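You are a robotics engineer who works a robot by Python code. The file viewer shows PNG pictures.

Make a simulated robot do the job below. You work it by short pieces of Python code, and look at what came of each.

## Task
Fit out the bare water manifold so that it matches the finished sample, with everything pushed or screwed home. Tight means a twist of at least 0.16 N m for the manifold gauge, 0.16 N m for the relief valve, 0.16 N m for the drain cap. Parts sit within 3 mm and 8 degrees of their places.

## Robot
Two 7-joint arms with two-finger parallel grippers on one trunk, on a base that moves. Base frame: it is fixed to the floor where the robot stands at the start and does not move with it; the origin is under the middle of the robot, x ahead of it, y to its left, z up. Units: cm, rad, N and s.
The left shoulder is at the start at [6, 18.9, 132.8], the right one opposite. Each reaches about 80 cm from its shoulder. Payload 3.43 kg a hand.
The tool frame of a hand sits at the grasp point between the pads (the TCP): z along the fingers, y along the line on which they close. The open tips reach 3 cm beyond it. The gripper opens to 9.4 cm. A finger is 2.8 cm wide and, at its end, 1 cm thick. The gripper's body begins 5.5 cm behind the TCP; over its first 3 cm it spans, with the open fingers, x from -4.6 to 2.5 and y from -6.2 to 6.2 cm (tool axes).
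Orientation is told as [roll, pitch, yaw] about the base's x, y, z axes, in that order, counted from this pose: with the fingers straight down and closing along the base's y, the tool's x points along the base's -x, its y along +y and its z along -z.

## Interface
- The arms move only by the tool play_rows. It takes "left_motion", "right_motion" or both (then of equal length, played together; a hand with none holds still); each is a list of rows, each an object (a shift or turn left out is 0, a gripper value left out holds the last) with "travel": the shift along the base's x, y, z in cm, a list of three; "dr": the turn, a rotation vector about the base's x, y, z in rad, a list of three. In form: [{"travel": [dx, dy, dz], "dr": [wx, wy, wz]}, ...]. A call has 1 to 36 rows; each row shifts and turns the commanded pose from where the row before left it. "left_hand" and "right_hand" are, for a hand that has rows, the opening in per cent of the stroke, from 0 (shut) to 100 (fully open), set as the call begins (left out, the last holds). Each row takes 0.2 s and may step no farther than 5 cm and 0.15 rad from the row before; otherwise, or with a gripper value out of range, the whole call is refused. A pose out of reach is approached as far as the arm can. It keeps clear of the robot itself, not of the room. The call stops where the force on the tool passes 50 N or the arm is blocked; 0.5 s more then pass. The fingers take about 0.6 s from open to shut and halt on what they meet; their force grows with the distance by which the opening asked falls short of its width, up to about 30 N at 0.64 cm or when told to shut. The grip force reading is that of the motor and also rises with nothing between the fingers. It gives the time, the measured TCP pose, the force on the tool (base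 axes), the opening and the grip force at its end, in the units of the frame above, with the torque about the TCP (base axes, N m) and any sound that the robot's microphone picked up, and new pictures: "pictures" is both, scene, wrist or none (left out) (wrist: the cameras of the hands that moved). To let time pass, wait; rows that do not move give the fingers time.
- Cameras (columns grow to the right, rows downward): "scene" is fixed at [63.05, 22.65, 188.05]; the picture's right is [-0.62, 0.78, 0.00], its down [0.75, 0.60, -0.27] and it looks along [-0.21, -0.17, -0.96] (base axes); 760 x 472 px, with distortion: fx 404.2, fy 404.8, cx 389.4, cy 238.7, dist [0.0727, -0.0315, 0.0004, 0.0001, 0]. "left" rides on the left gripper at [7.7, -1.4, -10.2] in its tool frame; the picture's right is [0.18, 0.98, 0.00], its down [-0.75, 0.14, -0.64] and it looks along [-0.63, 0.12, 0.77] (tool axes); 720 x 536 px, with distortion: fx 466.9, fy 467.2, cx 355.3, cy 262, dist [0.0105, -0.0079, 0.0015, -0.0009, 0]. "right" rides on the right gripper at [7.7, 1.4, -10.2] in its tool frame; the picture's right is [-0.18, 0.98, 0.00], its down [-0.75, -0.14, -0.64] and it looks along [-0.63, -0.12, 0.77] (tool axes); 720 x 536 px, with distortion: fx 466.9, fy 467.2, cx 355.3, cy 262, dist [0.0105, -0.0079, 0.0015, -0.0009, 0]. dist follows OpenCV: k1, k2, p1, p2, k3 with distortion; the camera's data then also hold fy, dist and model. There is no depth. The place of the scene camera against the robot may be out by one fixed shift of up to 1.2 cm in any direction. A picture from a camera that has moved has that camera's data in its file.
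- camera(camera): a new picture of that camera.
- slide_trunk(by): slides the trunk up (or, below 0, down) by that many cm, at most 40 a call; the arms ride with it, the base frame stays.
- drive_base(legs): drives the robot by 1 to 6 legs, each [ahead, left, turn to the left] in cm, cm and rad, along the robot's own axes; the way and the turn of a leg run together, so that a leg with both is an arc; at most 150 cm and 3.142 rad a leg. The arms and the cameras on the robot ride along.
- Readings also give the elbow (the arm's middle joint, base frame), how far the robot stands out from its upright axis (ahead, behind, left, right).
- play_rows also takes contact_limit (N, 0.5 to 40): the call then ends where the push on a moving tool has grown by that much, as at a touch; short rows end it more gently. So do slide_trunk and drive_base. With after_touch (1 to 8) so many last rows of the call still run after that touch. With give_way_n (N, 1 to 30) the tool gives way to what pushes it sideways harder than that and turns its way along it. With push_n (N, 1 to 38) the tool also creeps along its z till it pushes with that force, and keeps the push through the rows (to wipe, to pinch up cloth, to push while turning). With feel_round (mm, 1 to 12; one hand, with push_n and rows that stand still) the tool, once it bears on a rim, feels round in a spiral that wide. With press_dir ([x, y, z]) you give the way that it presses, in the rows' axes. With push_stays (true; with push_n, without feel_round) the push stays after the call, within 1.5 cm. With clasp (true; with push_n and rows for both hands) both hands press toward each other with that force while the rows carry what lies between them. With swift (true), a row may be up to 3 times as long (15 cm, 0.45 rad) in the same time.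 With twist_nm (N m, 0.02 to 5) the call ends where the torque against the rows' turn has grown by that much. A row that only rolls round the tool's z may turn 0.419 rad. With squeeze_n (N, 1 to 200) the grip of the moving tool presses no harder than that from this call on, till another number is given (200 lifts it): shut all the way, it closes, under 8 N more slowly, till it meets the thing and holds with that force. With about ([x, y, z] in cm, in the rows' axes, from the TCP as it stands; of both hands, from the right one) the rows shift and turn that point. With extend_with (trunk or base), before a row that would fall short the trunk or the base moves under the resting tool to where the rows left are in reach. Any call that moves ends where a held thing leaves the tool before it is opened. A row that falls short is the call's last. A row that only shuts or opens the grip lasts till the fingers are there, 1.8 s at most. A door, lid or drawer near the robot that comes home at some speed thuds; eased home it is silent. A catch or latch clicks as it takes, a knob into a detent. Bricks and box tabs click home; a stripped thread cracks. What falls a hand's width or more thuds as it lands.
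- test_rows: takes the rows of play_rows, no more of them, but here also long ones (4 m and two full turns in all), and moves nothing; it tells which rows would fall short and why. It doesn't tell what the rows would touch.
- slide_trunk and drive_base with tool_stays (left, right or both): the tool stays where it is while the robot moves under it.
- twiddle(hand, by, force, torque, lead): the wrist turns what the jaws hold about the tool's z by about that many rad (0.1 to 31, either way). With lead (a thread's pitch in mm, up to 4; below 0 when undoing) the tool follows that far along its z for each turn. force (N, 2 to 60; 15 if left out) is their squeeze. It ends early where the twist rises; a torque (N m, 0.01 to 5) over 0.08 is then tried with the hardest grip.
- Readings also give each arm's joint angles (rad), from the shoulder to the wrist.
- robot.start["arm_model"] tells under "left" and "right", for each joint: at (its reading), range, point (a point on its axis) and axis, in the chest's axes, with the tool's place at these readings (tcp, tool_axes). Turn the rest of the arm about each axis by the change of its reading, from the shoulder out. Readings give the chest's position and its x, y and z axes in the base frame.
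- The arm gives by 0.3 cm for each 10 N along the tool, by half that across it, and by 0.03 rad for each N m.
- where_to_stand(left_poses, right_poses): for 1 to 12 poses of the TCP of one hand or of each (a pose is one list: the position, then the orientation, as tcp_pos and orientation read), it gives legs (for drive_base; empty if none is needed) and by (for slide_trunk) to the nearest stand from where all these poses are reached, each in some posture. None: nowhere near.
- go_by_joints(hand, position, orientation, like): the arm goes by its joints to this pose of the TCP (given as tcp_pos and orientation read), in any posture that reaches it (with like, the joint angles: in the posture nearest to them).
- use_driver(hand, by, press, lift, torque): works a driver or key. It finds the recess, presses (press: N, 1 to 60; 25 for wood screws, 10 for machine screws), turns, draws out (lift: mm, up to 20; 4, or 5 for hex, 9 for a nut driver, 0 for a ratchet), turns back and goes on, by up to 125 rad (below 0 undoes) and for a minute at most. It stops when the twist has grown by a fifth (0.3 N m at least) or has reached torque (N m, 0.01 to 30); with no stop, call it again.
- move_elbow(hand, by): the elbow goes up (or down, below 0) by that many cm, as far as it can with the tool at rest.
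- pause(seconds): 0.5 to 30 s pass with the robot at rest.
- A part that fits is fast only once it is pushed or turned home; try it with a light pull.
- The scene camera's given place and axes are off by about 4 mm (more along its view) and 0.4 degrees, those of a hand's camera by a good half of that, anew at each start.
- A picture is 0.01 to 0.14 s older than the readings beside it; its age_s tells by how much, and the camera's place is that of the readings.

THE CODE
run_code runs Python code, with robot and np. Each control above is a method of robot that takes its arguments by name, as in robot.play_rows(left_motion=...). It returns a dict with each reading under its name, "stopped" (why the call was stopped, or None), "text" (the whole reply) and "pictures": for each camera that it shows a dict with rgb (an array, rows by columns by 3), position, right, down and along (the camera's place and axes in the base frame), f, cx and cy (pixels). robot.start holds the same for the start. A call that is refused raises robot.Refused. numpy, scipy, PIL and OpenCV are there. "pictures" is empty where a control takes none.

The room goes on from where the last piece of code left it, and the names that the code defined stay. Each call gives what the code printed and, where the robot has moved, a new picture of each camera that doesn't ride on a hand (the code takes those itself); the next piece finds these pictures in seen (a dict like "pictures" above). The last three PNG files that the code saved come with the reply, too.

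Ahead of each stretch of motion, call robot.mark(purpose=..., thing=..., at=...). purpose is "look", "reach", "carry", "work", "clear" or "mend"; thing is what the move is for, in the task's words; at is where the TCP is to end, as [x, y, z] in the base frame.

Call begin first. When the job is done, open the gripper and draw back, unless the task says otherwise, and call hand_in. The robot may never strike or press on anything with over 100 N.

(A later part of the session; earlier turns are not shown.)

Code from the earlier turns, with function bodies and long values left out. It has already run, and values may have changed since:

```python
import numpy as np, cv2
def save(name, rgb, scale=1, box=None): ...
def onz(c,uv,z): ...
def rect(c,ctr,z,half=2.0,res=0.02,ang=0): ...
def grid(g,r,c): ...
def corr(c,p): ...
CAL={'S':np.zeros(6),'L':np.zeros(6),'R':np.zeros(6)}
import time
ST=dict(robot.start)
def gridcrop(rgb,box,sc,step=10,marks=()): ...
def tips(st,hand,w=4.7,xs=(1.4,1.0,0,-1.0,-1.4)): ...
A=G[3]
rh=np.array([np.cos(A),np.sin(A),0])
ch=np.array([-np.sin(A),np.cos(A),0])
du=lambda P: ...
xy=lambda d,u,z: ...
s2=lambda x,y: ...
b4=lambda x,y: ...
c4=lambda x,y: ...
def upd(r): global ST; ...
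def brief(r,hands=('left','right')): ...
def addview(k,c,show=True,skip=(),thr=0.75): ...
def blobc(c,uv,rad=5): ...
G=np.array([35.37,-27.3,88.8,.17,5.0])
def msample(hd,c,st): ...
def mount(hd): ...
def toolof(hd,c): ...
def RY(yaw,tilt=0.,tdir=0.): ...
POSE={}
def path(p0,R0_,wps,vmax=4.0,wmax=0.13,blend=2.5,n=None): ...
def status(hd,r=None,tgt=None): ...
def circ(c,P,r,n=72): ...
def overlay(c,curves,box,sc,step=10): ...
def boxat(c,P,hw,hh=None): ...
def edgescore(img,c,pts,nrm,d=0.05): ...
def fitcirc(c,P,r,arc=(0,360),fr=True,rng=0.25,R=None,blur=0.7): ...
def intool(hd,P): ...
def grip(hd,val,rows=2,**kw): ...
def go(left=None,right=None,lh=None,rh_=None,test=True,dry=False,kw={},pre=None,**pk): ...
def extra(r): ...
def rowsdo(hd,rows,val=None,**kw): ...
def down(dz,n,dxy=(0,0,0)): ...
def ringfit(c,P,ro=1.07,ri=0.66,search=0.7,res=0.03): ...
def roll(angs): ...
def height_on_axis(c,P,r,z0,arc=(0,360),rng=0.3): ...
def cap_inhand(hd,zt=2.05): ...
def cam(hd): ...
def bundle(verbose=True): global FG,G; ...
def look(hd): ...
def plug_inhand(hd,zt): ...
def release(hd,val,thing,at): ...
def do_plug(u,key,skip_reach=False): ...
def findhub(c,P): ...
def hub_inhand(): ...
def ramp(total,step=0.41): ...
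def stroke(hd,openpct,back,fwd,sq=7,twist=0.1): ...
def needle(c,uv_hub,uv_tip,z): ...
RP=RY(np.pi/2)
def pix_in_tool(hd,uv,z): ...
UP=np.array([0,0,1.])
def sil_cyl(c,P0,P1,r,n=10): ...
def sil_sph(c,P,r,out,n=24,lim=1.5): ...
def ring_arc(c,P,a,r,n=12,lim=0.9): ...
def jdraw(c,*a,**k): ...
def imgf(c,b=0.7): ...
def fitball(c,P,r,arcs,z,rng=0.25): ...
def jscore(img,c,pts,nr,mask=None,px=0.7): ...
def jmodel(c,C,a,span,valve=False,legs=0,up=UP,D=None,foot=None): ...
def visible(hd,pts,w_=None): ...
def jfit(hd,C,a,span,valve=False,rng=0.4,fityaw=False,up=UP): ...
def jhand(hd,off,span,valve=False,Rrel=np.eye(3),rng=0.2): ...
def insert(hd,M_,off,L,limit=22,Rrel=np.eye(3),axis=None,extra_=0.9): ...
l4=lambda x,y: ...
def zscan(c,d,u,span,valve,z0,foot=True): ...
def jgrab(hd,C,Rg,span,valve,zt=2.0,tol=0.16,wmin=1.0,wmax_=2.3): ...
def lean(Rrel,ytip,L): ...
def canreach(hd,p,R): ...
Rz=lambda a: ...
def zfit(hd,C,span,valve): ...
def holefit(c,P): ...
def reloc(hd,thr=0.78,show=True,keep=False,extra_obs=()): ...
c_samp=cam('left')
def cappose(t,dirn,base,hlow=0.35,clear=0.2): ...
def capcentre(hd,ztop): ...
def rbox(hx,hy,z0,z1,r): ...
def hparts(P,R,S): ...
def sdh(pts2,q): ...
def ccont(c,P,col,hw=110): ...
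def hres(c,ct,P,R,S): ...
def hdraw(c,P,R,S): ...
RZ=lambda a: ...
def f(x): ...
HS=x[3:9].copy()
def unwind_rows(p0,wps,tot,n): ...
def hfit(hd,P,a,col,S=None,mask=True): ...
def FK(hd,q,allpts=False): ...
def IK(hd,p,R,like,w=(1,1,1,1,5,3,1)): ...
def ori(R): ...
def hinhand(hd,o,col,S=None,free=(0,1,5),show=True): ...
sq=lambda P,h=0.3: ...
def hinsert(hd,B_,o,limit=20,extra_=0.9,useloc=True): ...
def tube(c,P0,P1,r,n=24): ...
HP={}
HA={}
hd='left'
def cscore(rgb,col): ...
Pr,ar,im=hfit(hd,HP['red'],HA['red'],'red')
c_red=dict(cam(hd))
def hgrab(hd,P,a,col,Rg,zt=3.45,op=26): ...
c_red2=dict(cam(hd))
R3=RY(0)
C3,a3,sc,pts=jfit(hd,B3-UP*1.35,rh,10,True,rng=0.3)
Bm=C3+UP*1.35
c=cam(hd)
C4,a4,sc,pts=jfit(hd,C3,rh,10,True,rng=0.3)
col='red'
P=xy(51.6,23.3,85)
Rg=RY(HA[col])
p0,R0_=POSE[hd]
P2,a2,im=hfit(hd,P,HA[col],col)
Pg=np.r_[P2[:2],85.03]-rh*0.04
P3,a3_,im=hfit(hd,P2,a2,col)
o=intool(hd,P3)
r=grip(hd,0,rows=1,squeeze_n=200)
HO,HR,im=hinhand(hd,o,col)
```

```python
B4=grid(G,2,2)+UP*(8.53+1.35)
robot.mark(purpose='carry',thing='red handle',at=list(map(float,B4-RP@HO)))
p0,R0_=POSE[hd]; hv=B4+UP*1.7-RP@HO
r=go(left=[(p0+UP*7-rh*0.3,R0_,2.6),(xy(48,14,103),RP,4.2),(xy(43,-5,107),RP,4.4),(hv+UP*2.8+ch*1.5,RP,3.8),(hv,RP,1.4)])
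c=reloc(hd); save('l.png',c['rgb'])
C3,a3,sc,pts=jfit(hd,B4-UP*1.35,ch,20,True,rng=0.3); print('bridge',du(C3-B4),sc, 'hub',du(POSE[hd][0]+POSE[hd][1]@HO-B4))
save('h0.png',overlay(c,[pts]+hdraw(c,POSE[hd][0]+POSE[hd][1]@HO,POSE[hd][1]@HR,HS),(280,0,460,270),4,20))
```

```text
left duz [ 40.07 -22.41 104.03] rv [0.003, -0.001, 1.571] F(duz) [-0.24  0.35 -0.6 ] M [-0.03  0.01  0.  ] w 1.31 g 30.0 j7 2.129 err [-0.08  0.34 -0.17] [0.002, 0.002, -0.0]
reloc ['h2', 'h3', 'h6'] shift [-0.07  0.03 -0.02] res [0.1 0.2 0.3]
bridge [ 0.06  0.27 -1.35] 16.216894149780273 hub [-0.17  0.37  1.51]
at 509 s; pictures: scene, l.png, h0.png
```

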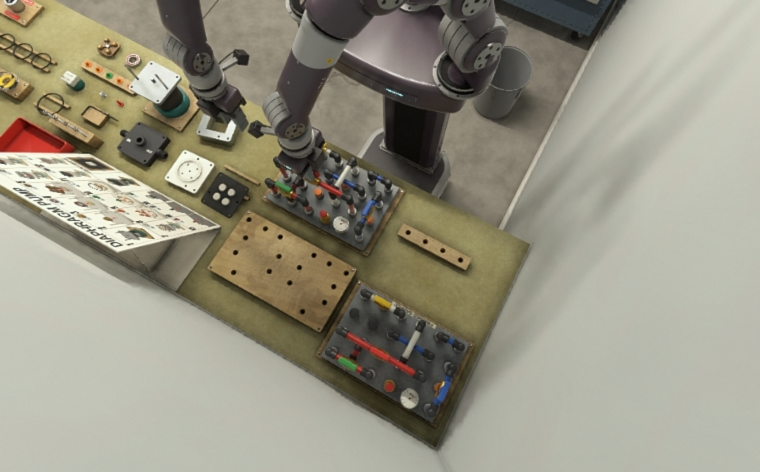

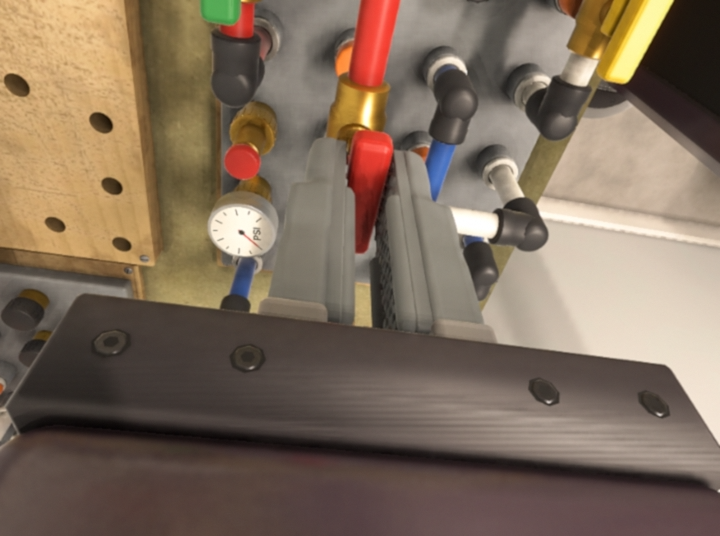

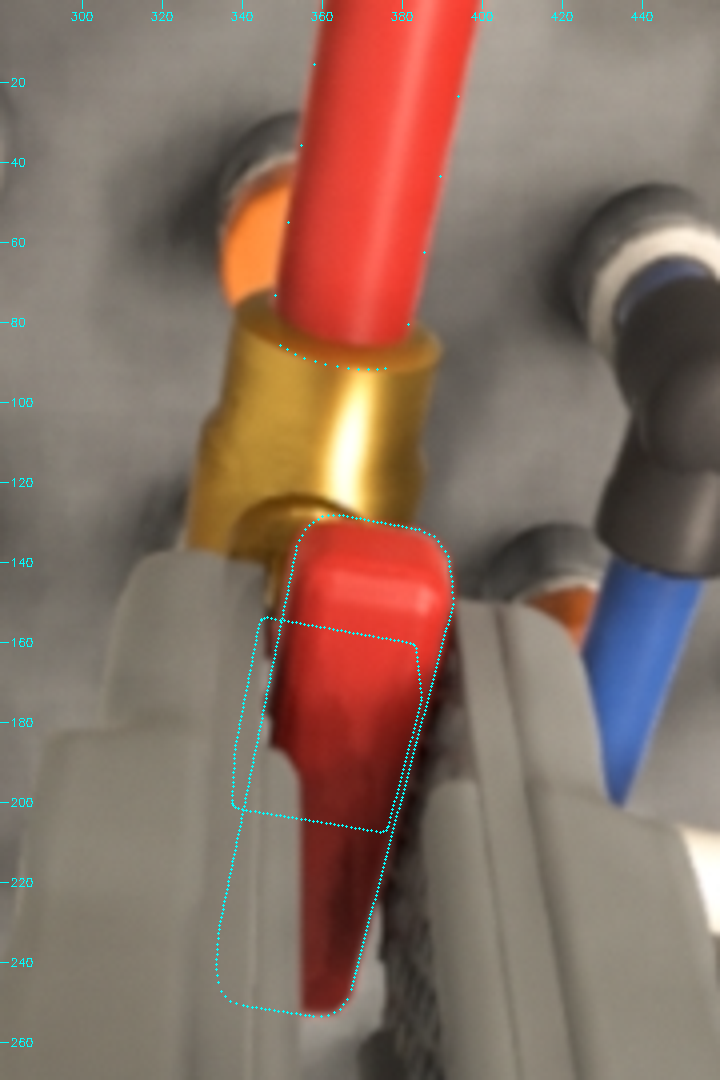

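```python
C3,a3,sc,pts=jfit(hd,B4-UP*1.35+rh*0.04,ch,20,True,rng=0.07); print('bridge',du(C3-B4),sc, 'hub',du(POSE[hd][0]+POSE[hd][1]@HO-C3))
save('h0.png',overlay(c,[pts,circ(c,C3+UP*1.35,0.68)],(310,50,410,160),8,10))
```

```text
bridge [ 0.06  0.05 -1.35] 12.896215438842773 hub [-0.23  0.33  2.86]
at 509 s; pictures: h0.png
```

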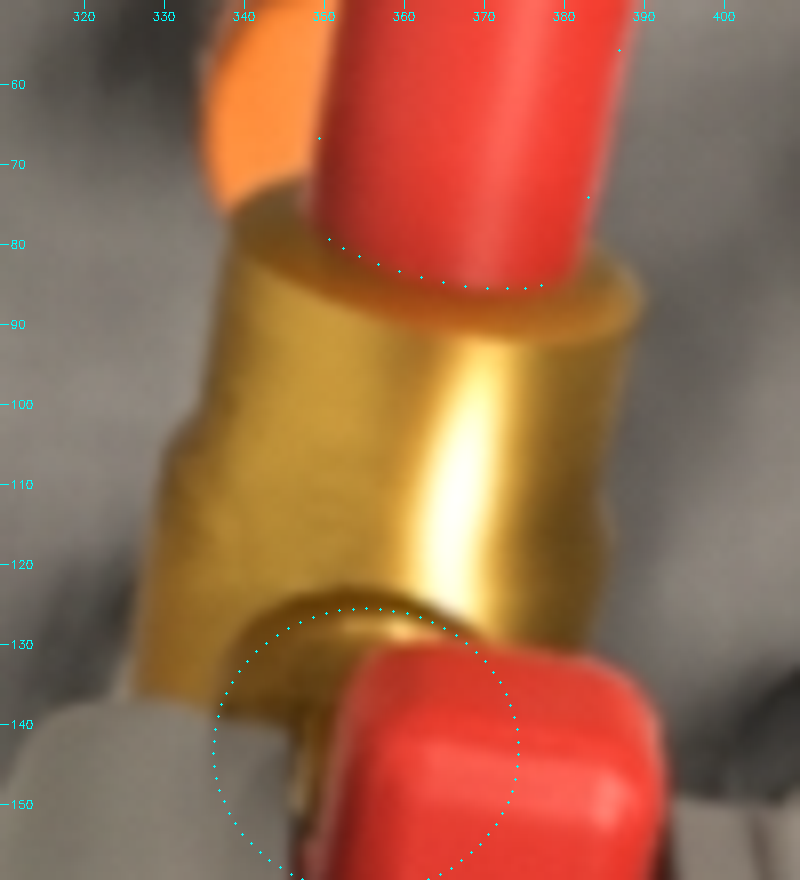

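```python
robot.mark(purpose='work',thing='red handle',at=list(map(float,C3+UP*1.35-RP@HO)))
e=C3-(POSE[hd][0]+POSE[hd][1]@HO); e[2]=0
r=rowsdo(hd,down(0.15,2,e*0.9)); time.sleep(0.3); look(hd); c=reloc(hd)
C4,a4,sc,pts=jfit(hd,C3,ch,20,True,rng=0.07); print('bridge',du(C4-B4),sc,'hub',du(POSE[hd][0]+POSE[hd][1]@HO-C4))
assert np.linalg.norm((C4-C3)[:2])<0.14
r=hinsert(hd,C4+UP*1.35,HO)
c=cam(hd); C5,a5,sc,pts=jfit(hd,C4,ch,20,True,rng=0.07); print('hub vs bridge',du(POSE[hd][0]+POSE[hd][1]@HO-C5),sc)
save('h0.png',overlay(c,[pts]+hdraw(c,POSE[hd][0]+POSE[hd][1]@HO,POSE[hd][1]@HR,HS),(280,0,460,270),3,20))
```

```text
left duz [ 40.28 -22.9  103.91] rv [0.003, -0.0, 1.573] F(duz) [ 0.57 -0.81 -0.1 ] M [-0.01  0.02  0.01] w 1.31 g 29.9 j7 2.136
reloc ['h2', 'h3', 'h6', 'h7'] shift [-0.08  0.12  0.03] res [0.3 0.2 0.3 0.4]
bridge [ 0.03 -0.02 -1.35] 12.258842468261719 hub [ 0.01 -0.    2.79]
to go [-0.01  0.    0.  ] height 1.44
  > heard: snap
  > stopped in row 11 (left hand): the force on the tool changed by as much as was asked; the commanded pose now lies on the row's line, as far along as the tool got
left duz [ 40.23 -22.84 102.67] rv [0.002, -0.001, 1.573] F(duz) [-1.38  0.84  2.6 ] M [-0.01 -0.01  0.  ] w 1.31 g 30.1 j7 2.133
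reloc ['h2', 'h3', 'h6'] shift [-0.03  0.03  0.01] res [0.2 0.1 0.3]
hub [ 40.21 -22.84  99.11] above boss 0.19
hub vs bridge [ 0.01 -0.04  1.54] 12.901750564575195
at 512 s; pictures: scene, h0.png
```

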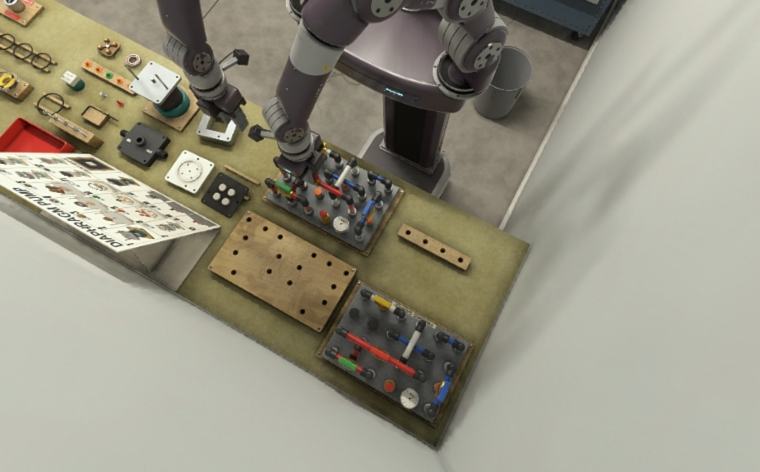

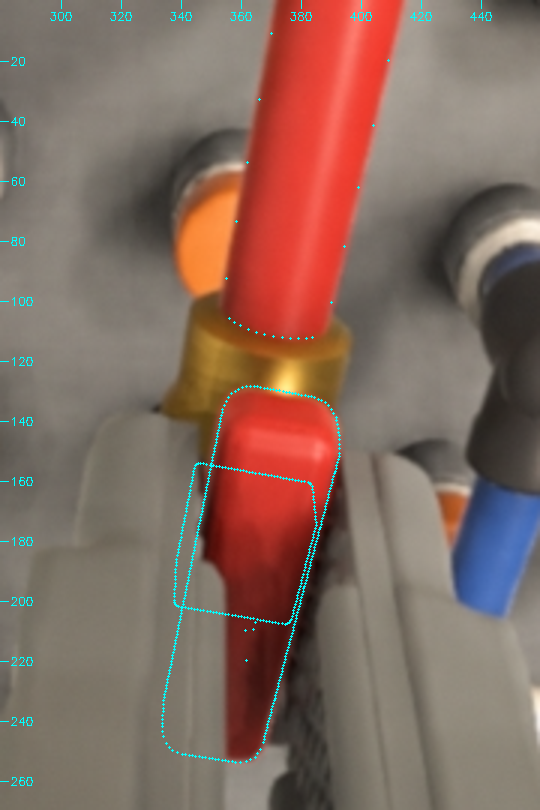

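```python
p0,R0_=POSE[hd]; park=xy(36,6,113)
release(hd,34,'red handle',park)
p0,R0_=POSE[hd]
r=go(left=[(p0+UP*4,R0_,2.5),(xy(38.5,-14,111),RY(1.15),4.2),(park,RY(0),4.0)],wmax=0.14)
time.sleep(0.3)
sc=robot.camera(camera='scene')['pictures']['scene']; scc=corr(sc,CAL['S'])
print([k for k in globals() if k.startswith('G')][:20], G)
save('s.png',sc['rgb'],5,(250,120,490,420)); save('l.png',cam('left')['rgb'])
```

```text
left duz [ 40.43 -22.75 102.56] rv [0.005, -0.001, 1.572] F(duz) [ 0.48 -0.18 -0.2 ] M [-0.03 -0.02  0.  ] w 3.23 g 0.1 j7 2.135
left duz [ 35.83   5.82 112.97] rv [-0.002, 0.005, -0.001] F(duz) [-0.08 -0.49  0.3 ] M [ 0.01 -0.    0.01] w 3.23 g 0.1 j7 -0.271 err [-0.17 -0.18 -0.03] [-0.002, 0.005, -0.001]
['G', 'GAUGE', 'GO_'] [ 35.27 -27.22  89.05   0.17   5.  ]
at 517 s; pictures: scene, s.png, l.png
```

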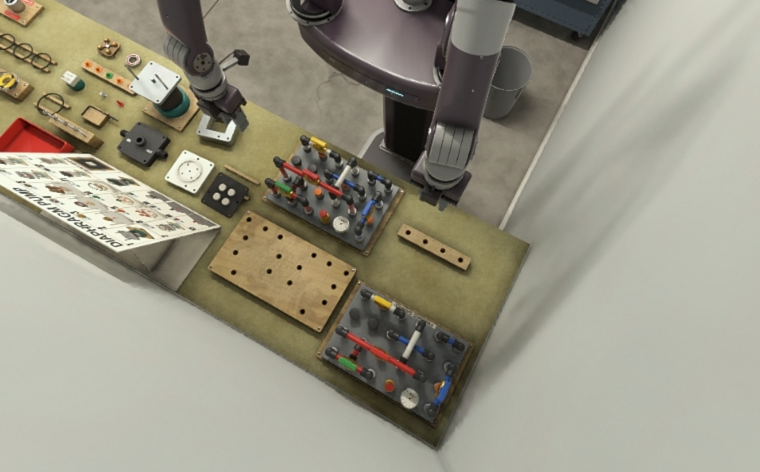

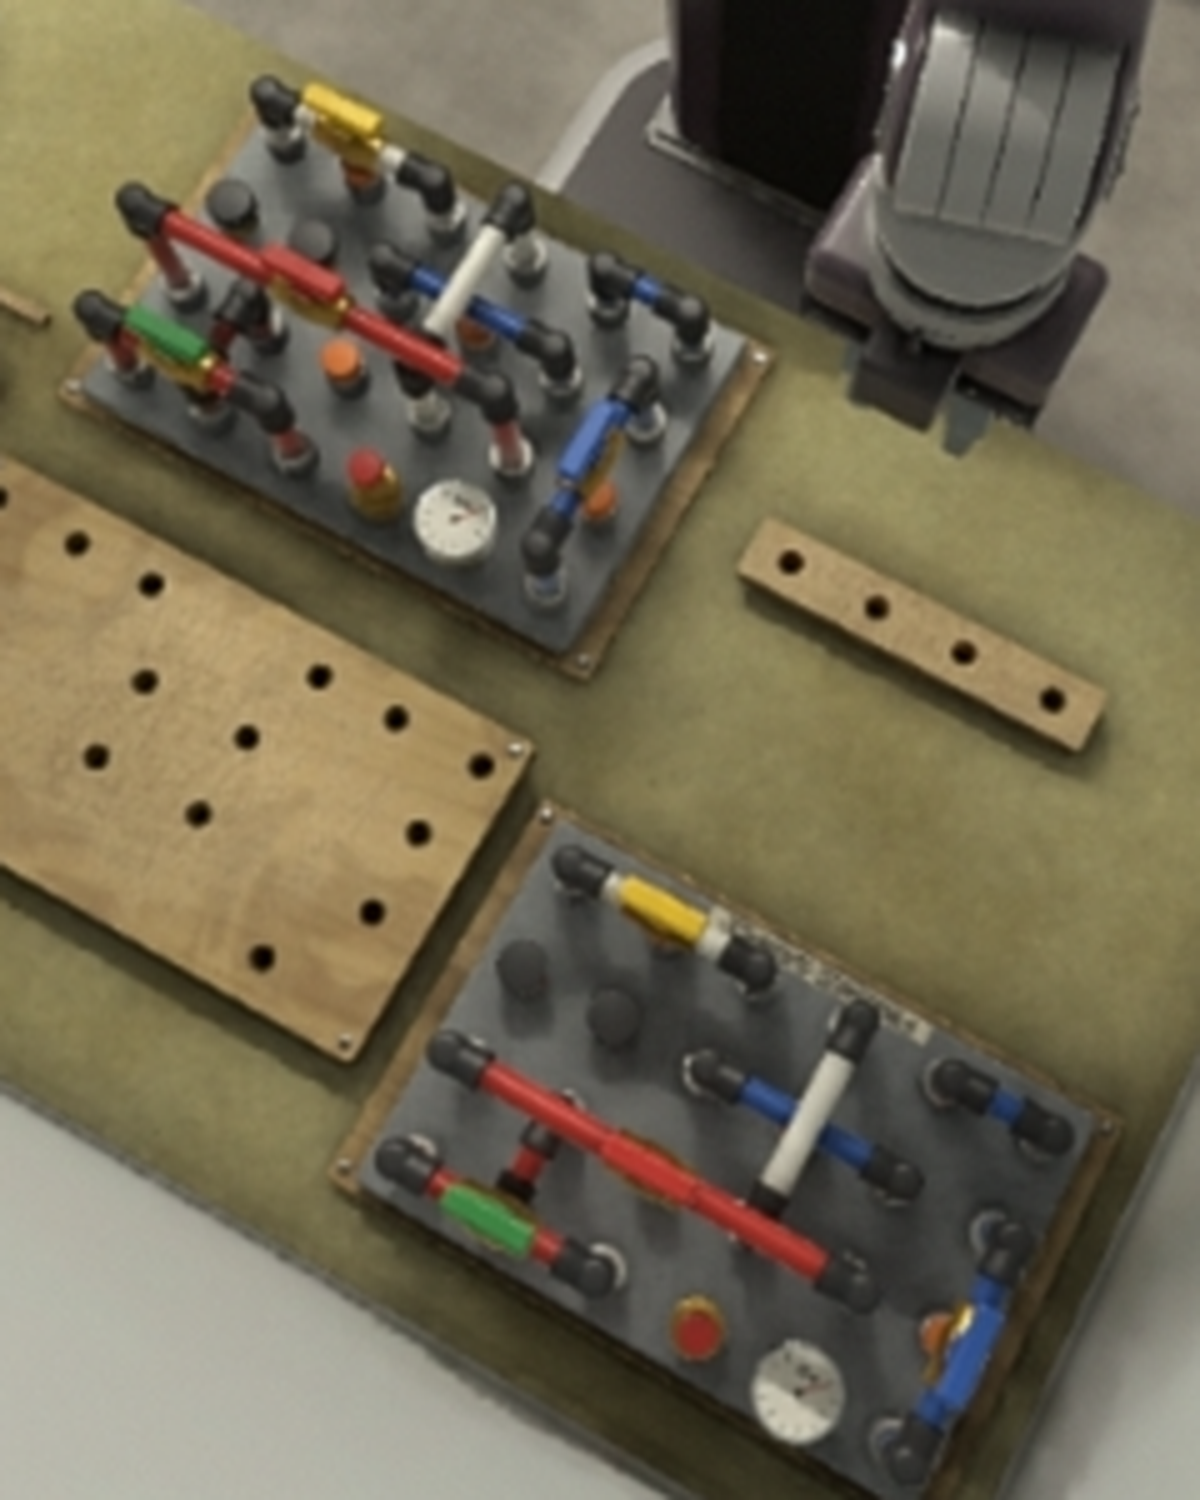

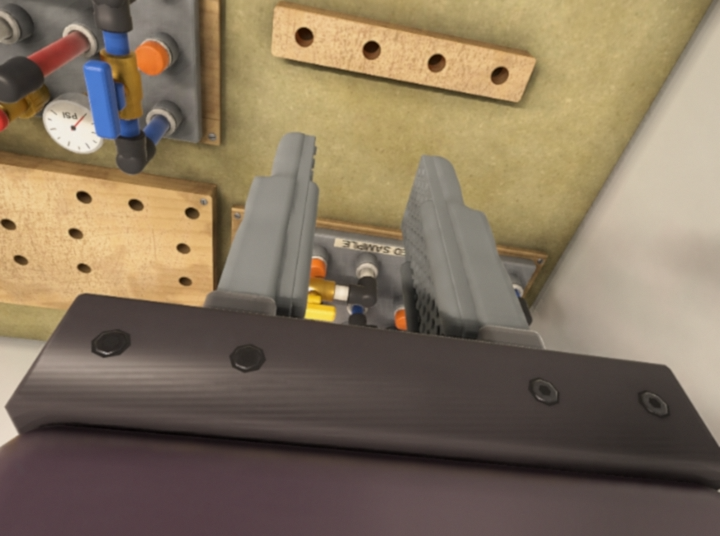

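```python
s0=robot.start['pictures']['scene']['rgb']; s1=sc['rgb']
d=np.abs(cv2.GaussianBlur(s0,(0,0),0.8).astype(int)-cv2.GaussianBlur(s1,(0,0),0.8).astype(int)).max(2)
top=np.hstack([s0[:460,:560],s1[:460,:560],np.dstack([np.clip(d*4,0,255)[:460,:560]]*3)]).astype(np.uint8)
save('d.png',top,1.15)
save('samp.png',c_samp['rgb'],1.5)
# top views of both dials
GS=xy(57.25,0.6,89.05)
dial=[]
for uv in ((250+455/5,120+520/5),(250+797/5,120+1392/5)):
    Q=onz(scc,np.array(uv),94.2); dial.append(cv2.resize(rect(scc,Q,94.2,half=2.6,res=0.02,ang=A),(390,390)))
save('g.png',np.hstack(dial))
print(ST['left_width'],ST['right_width'],ST['left_force'],ST['right_force'])
```

```text
3.23 3.05 [0.0, -0.5, 0.3] [-0.1, -0.3, -0.3]
at 517 s; pictures: d.png, samp.png, g.png
```

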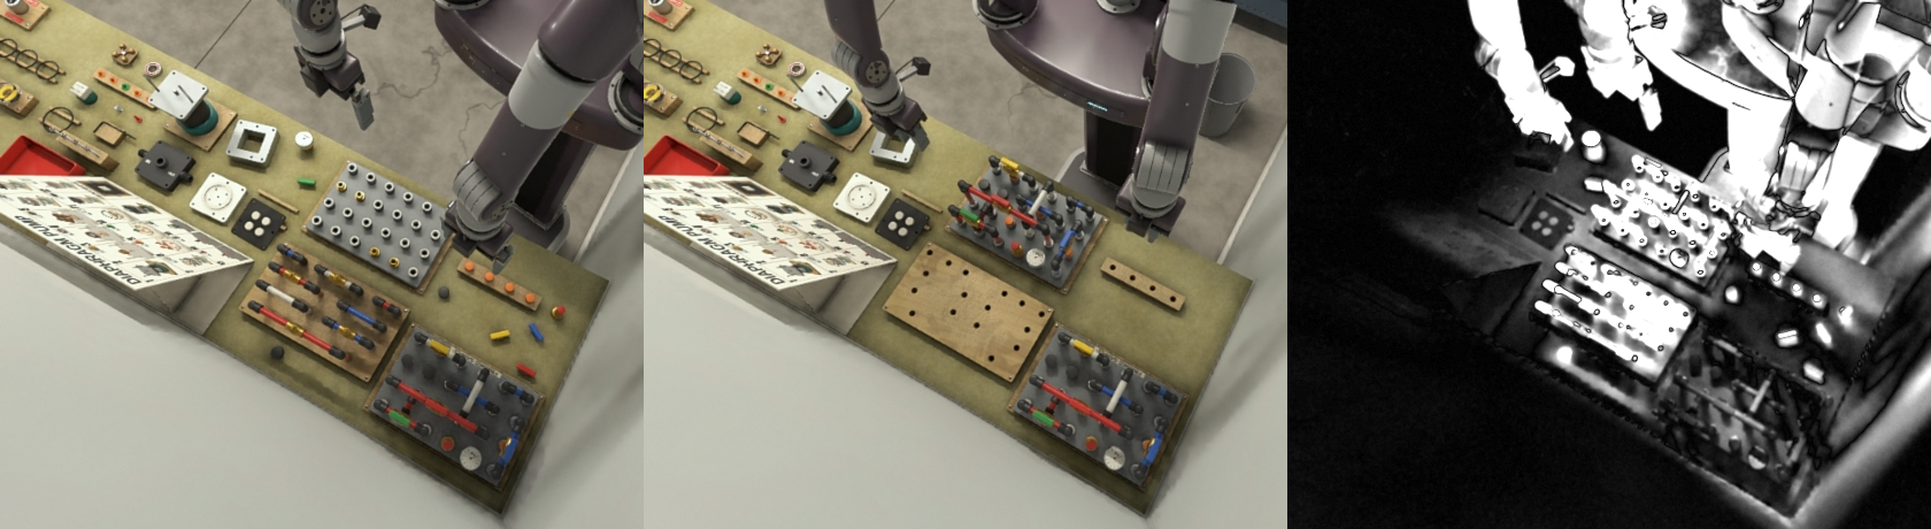

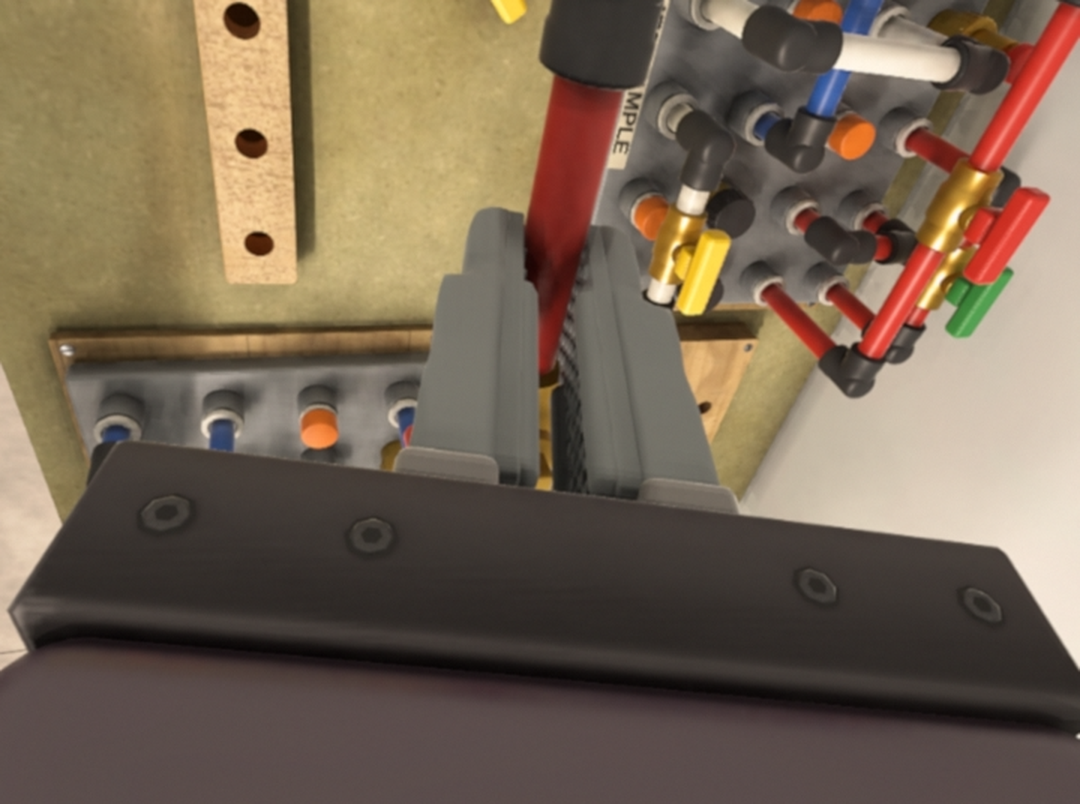

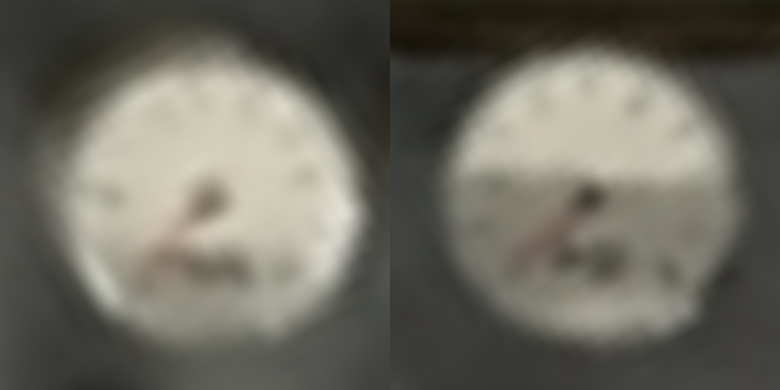

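Request:
hand_in()

```text
Handed in.
```

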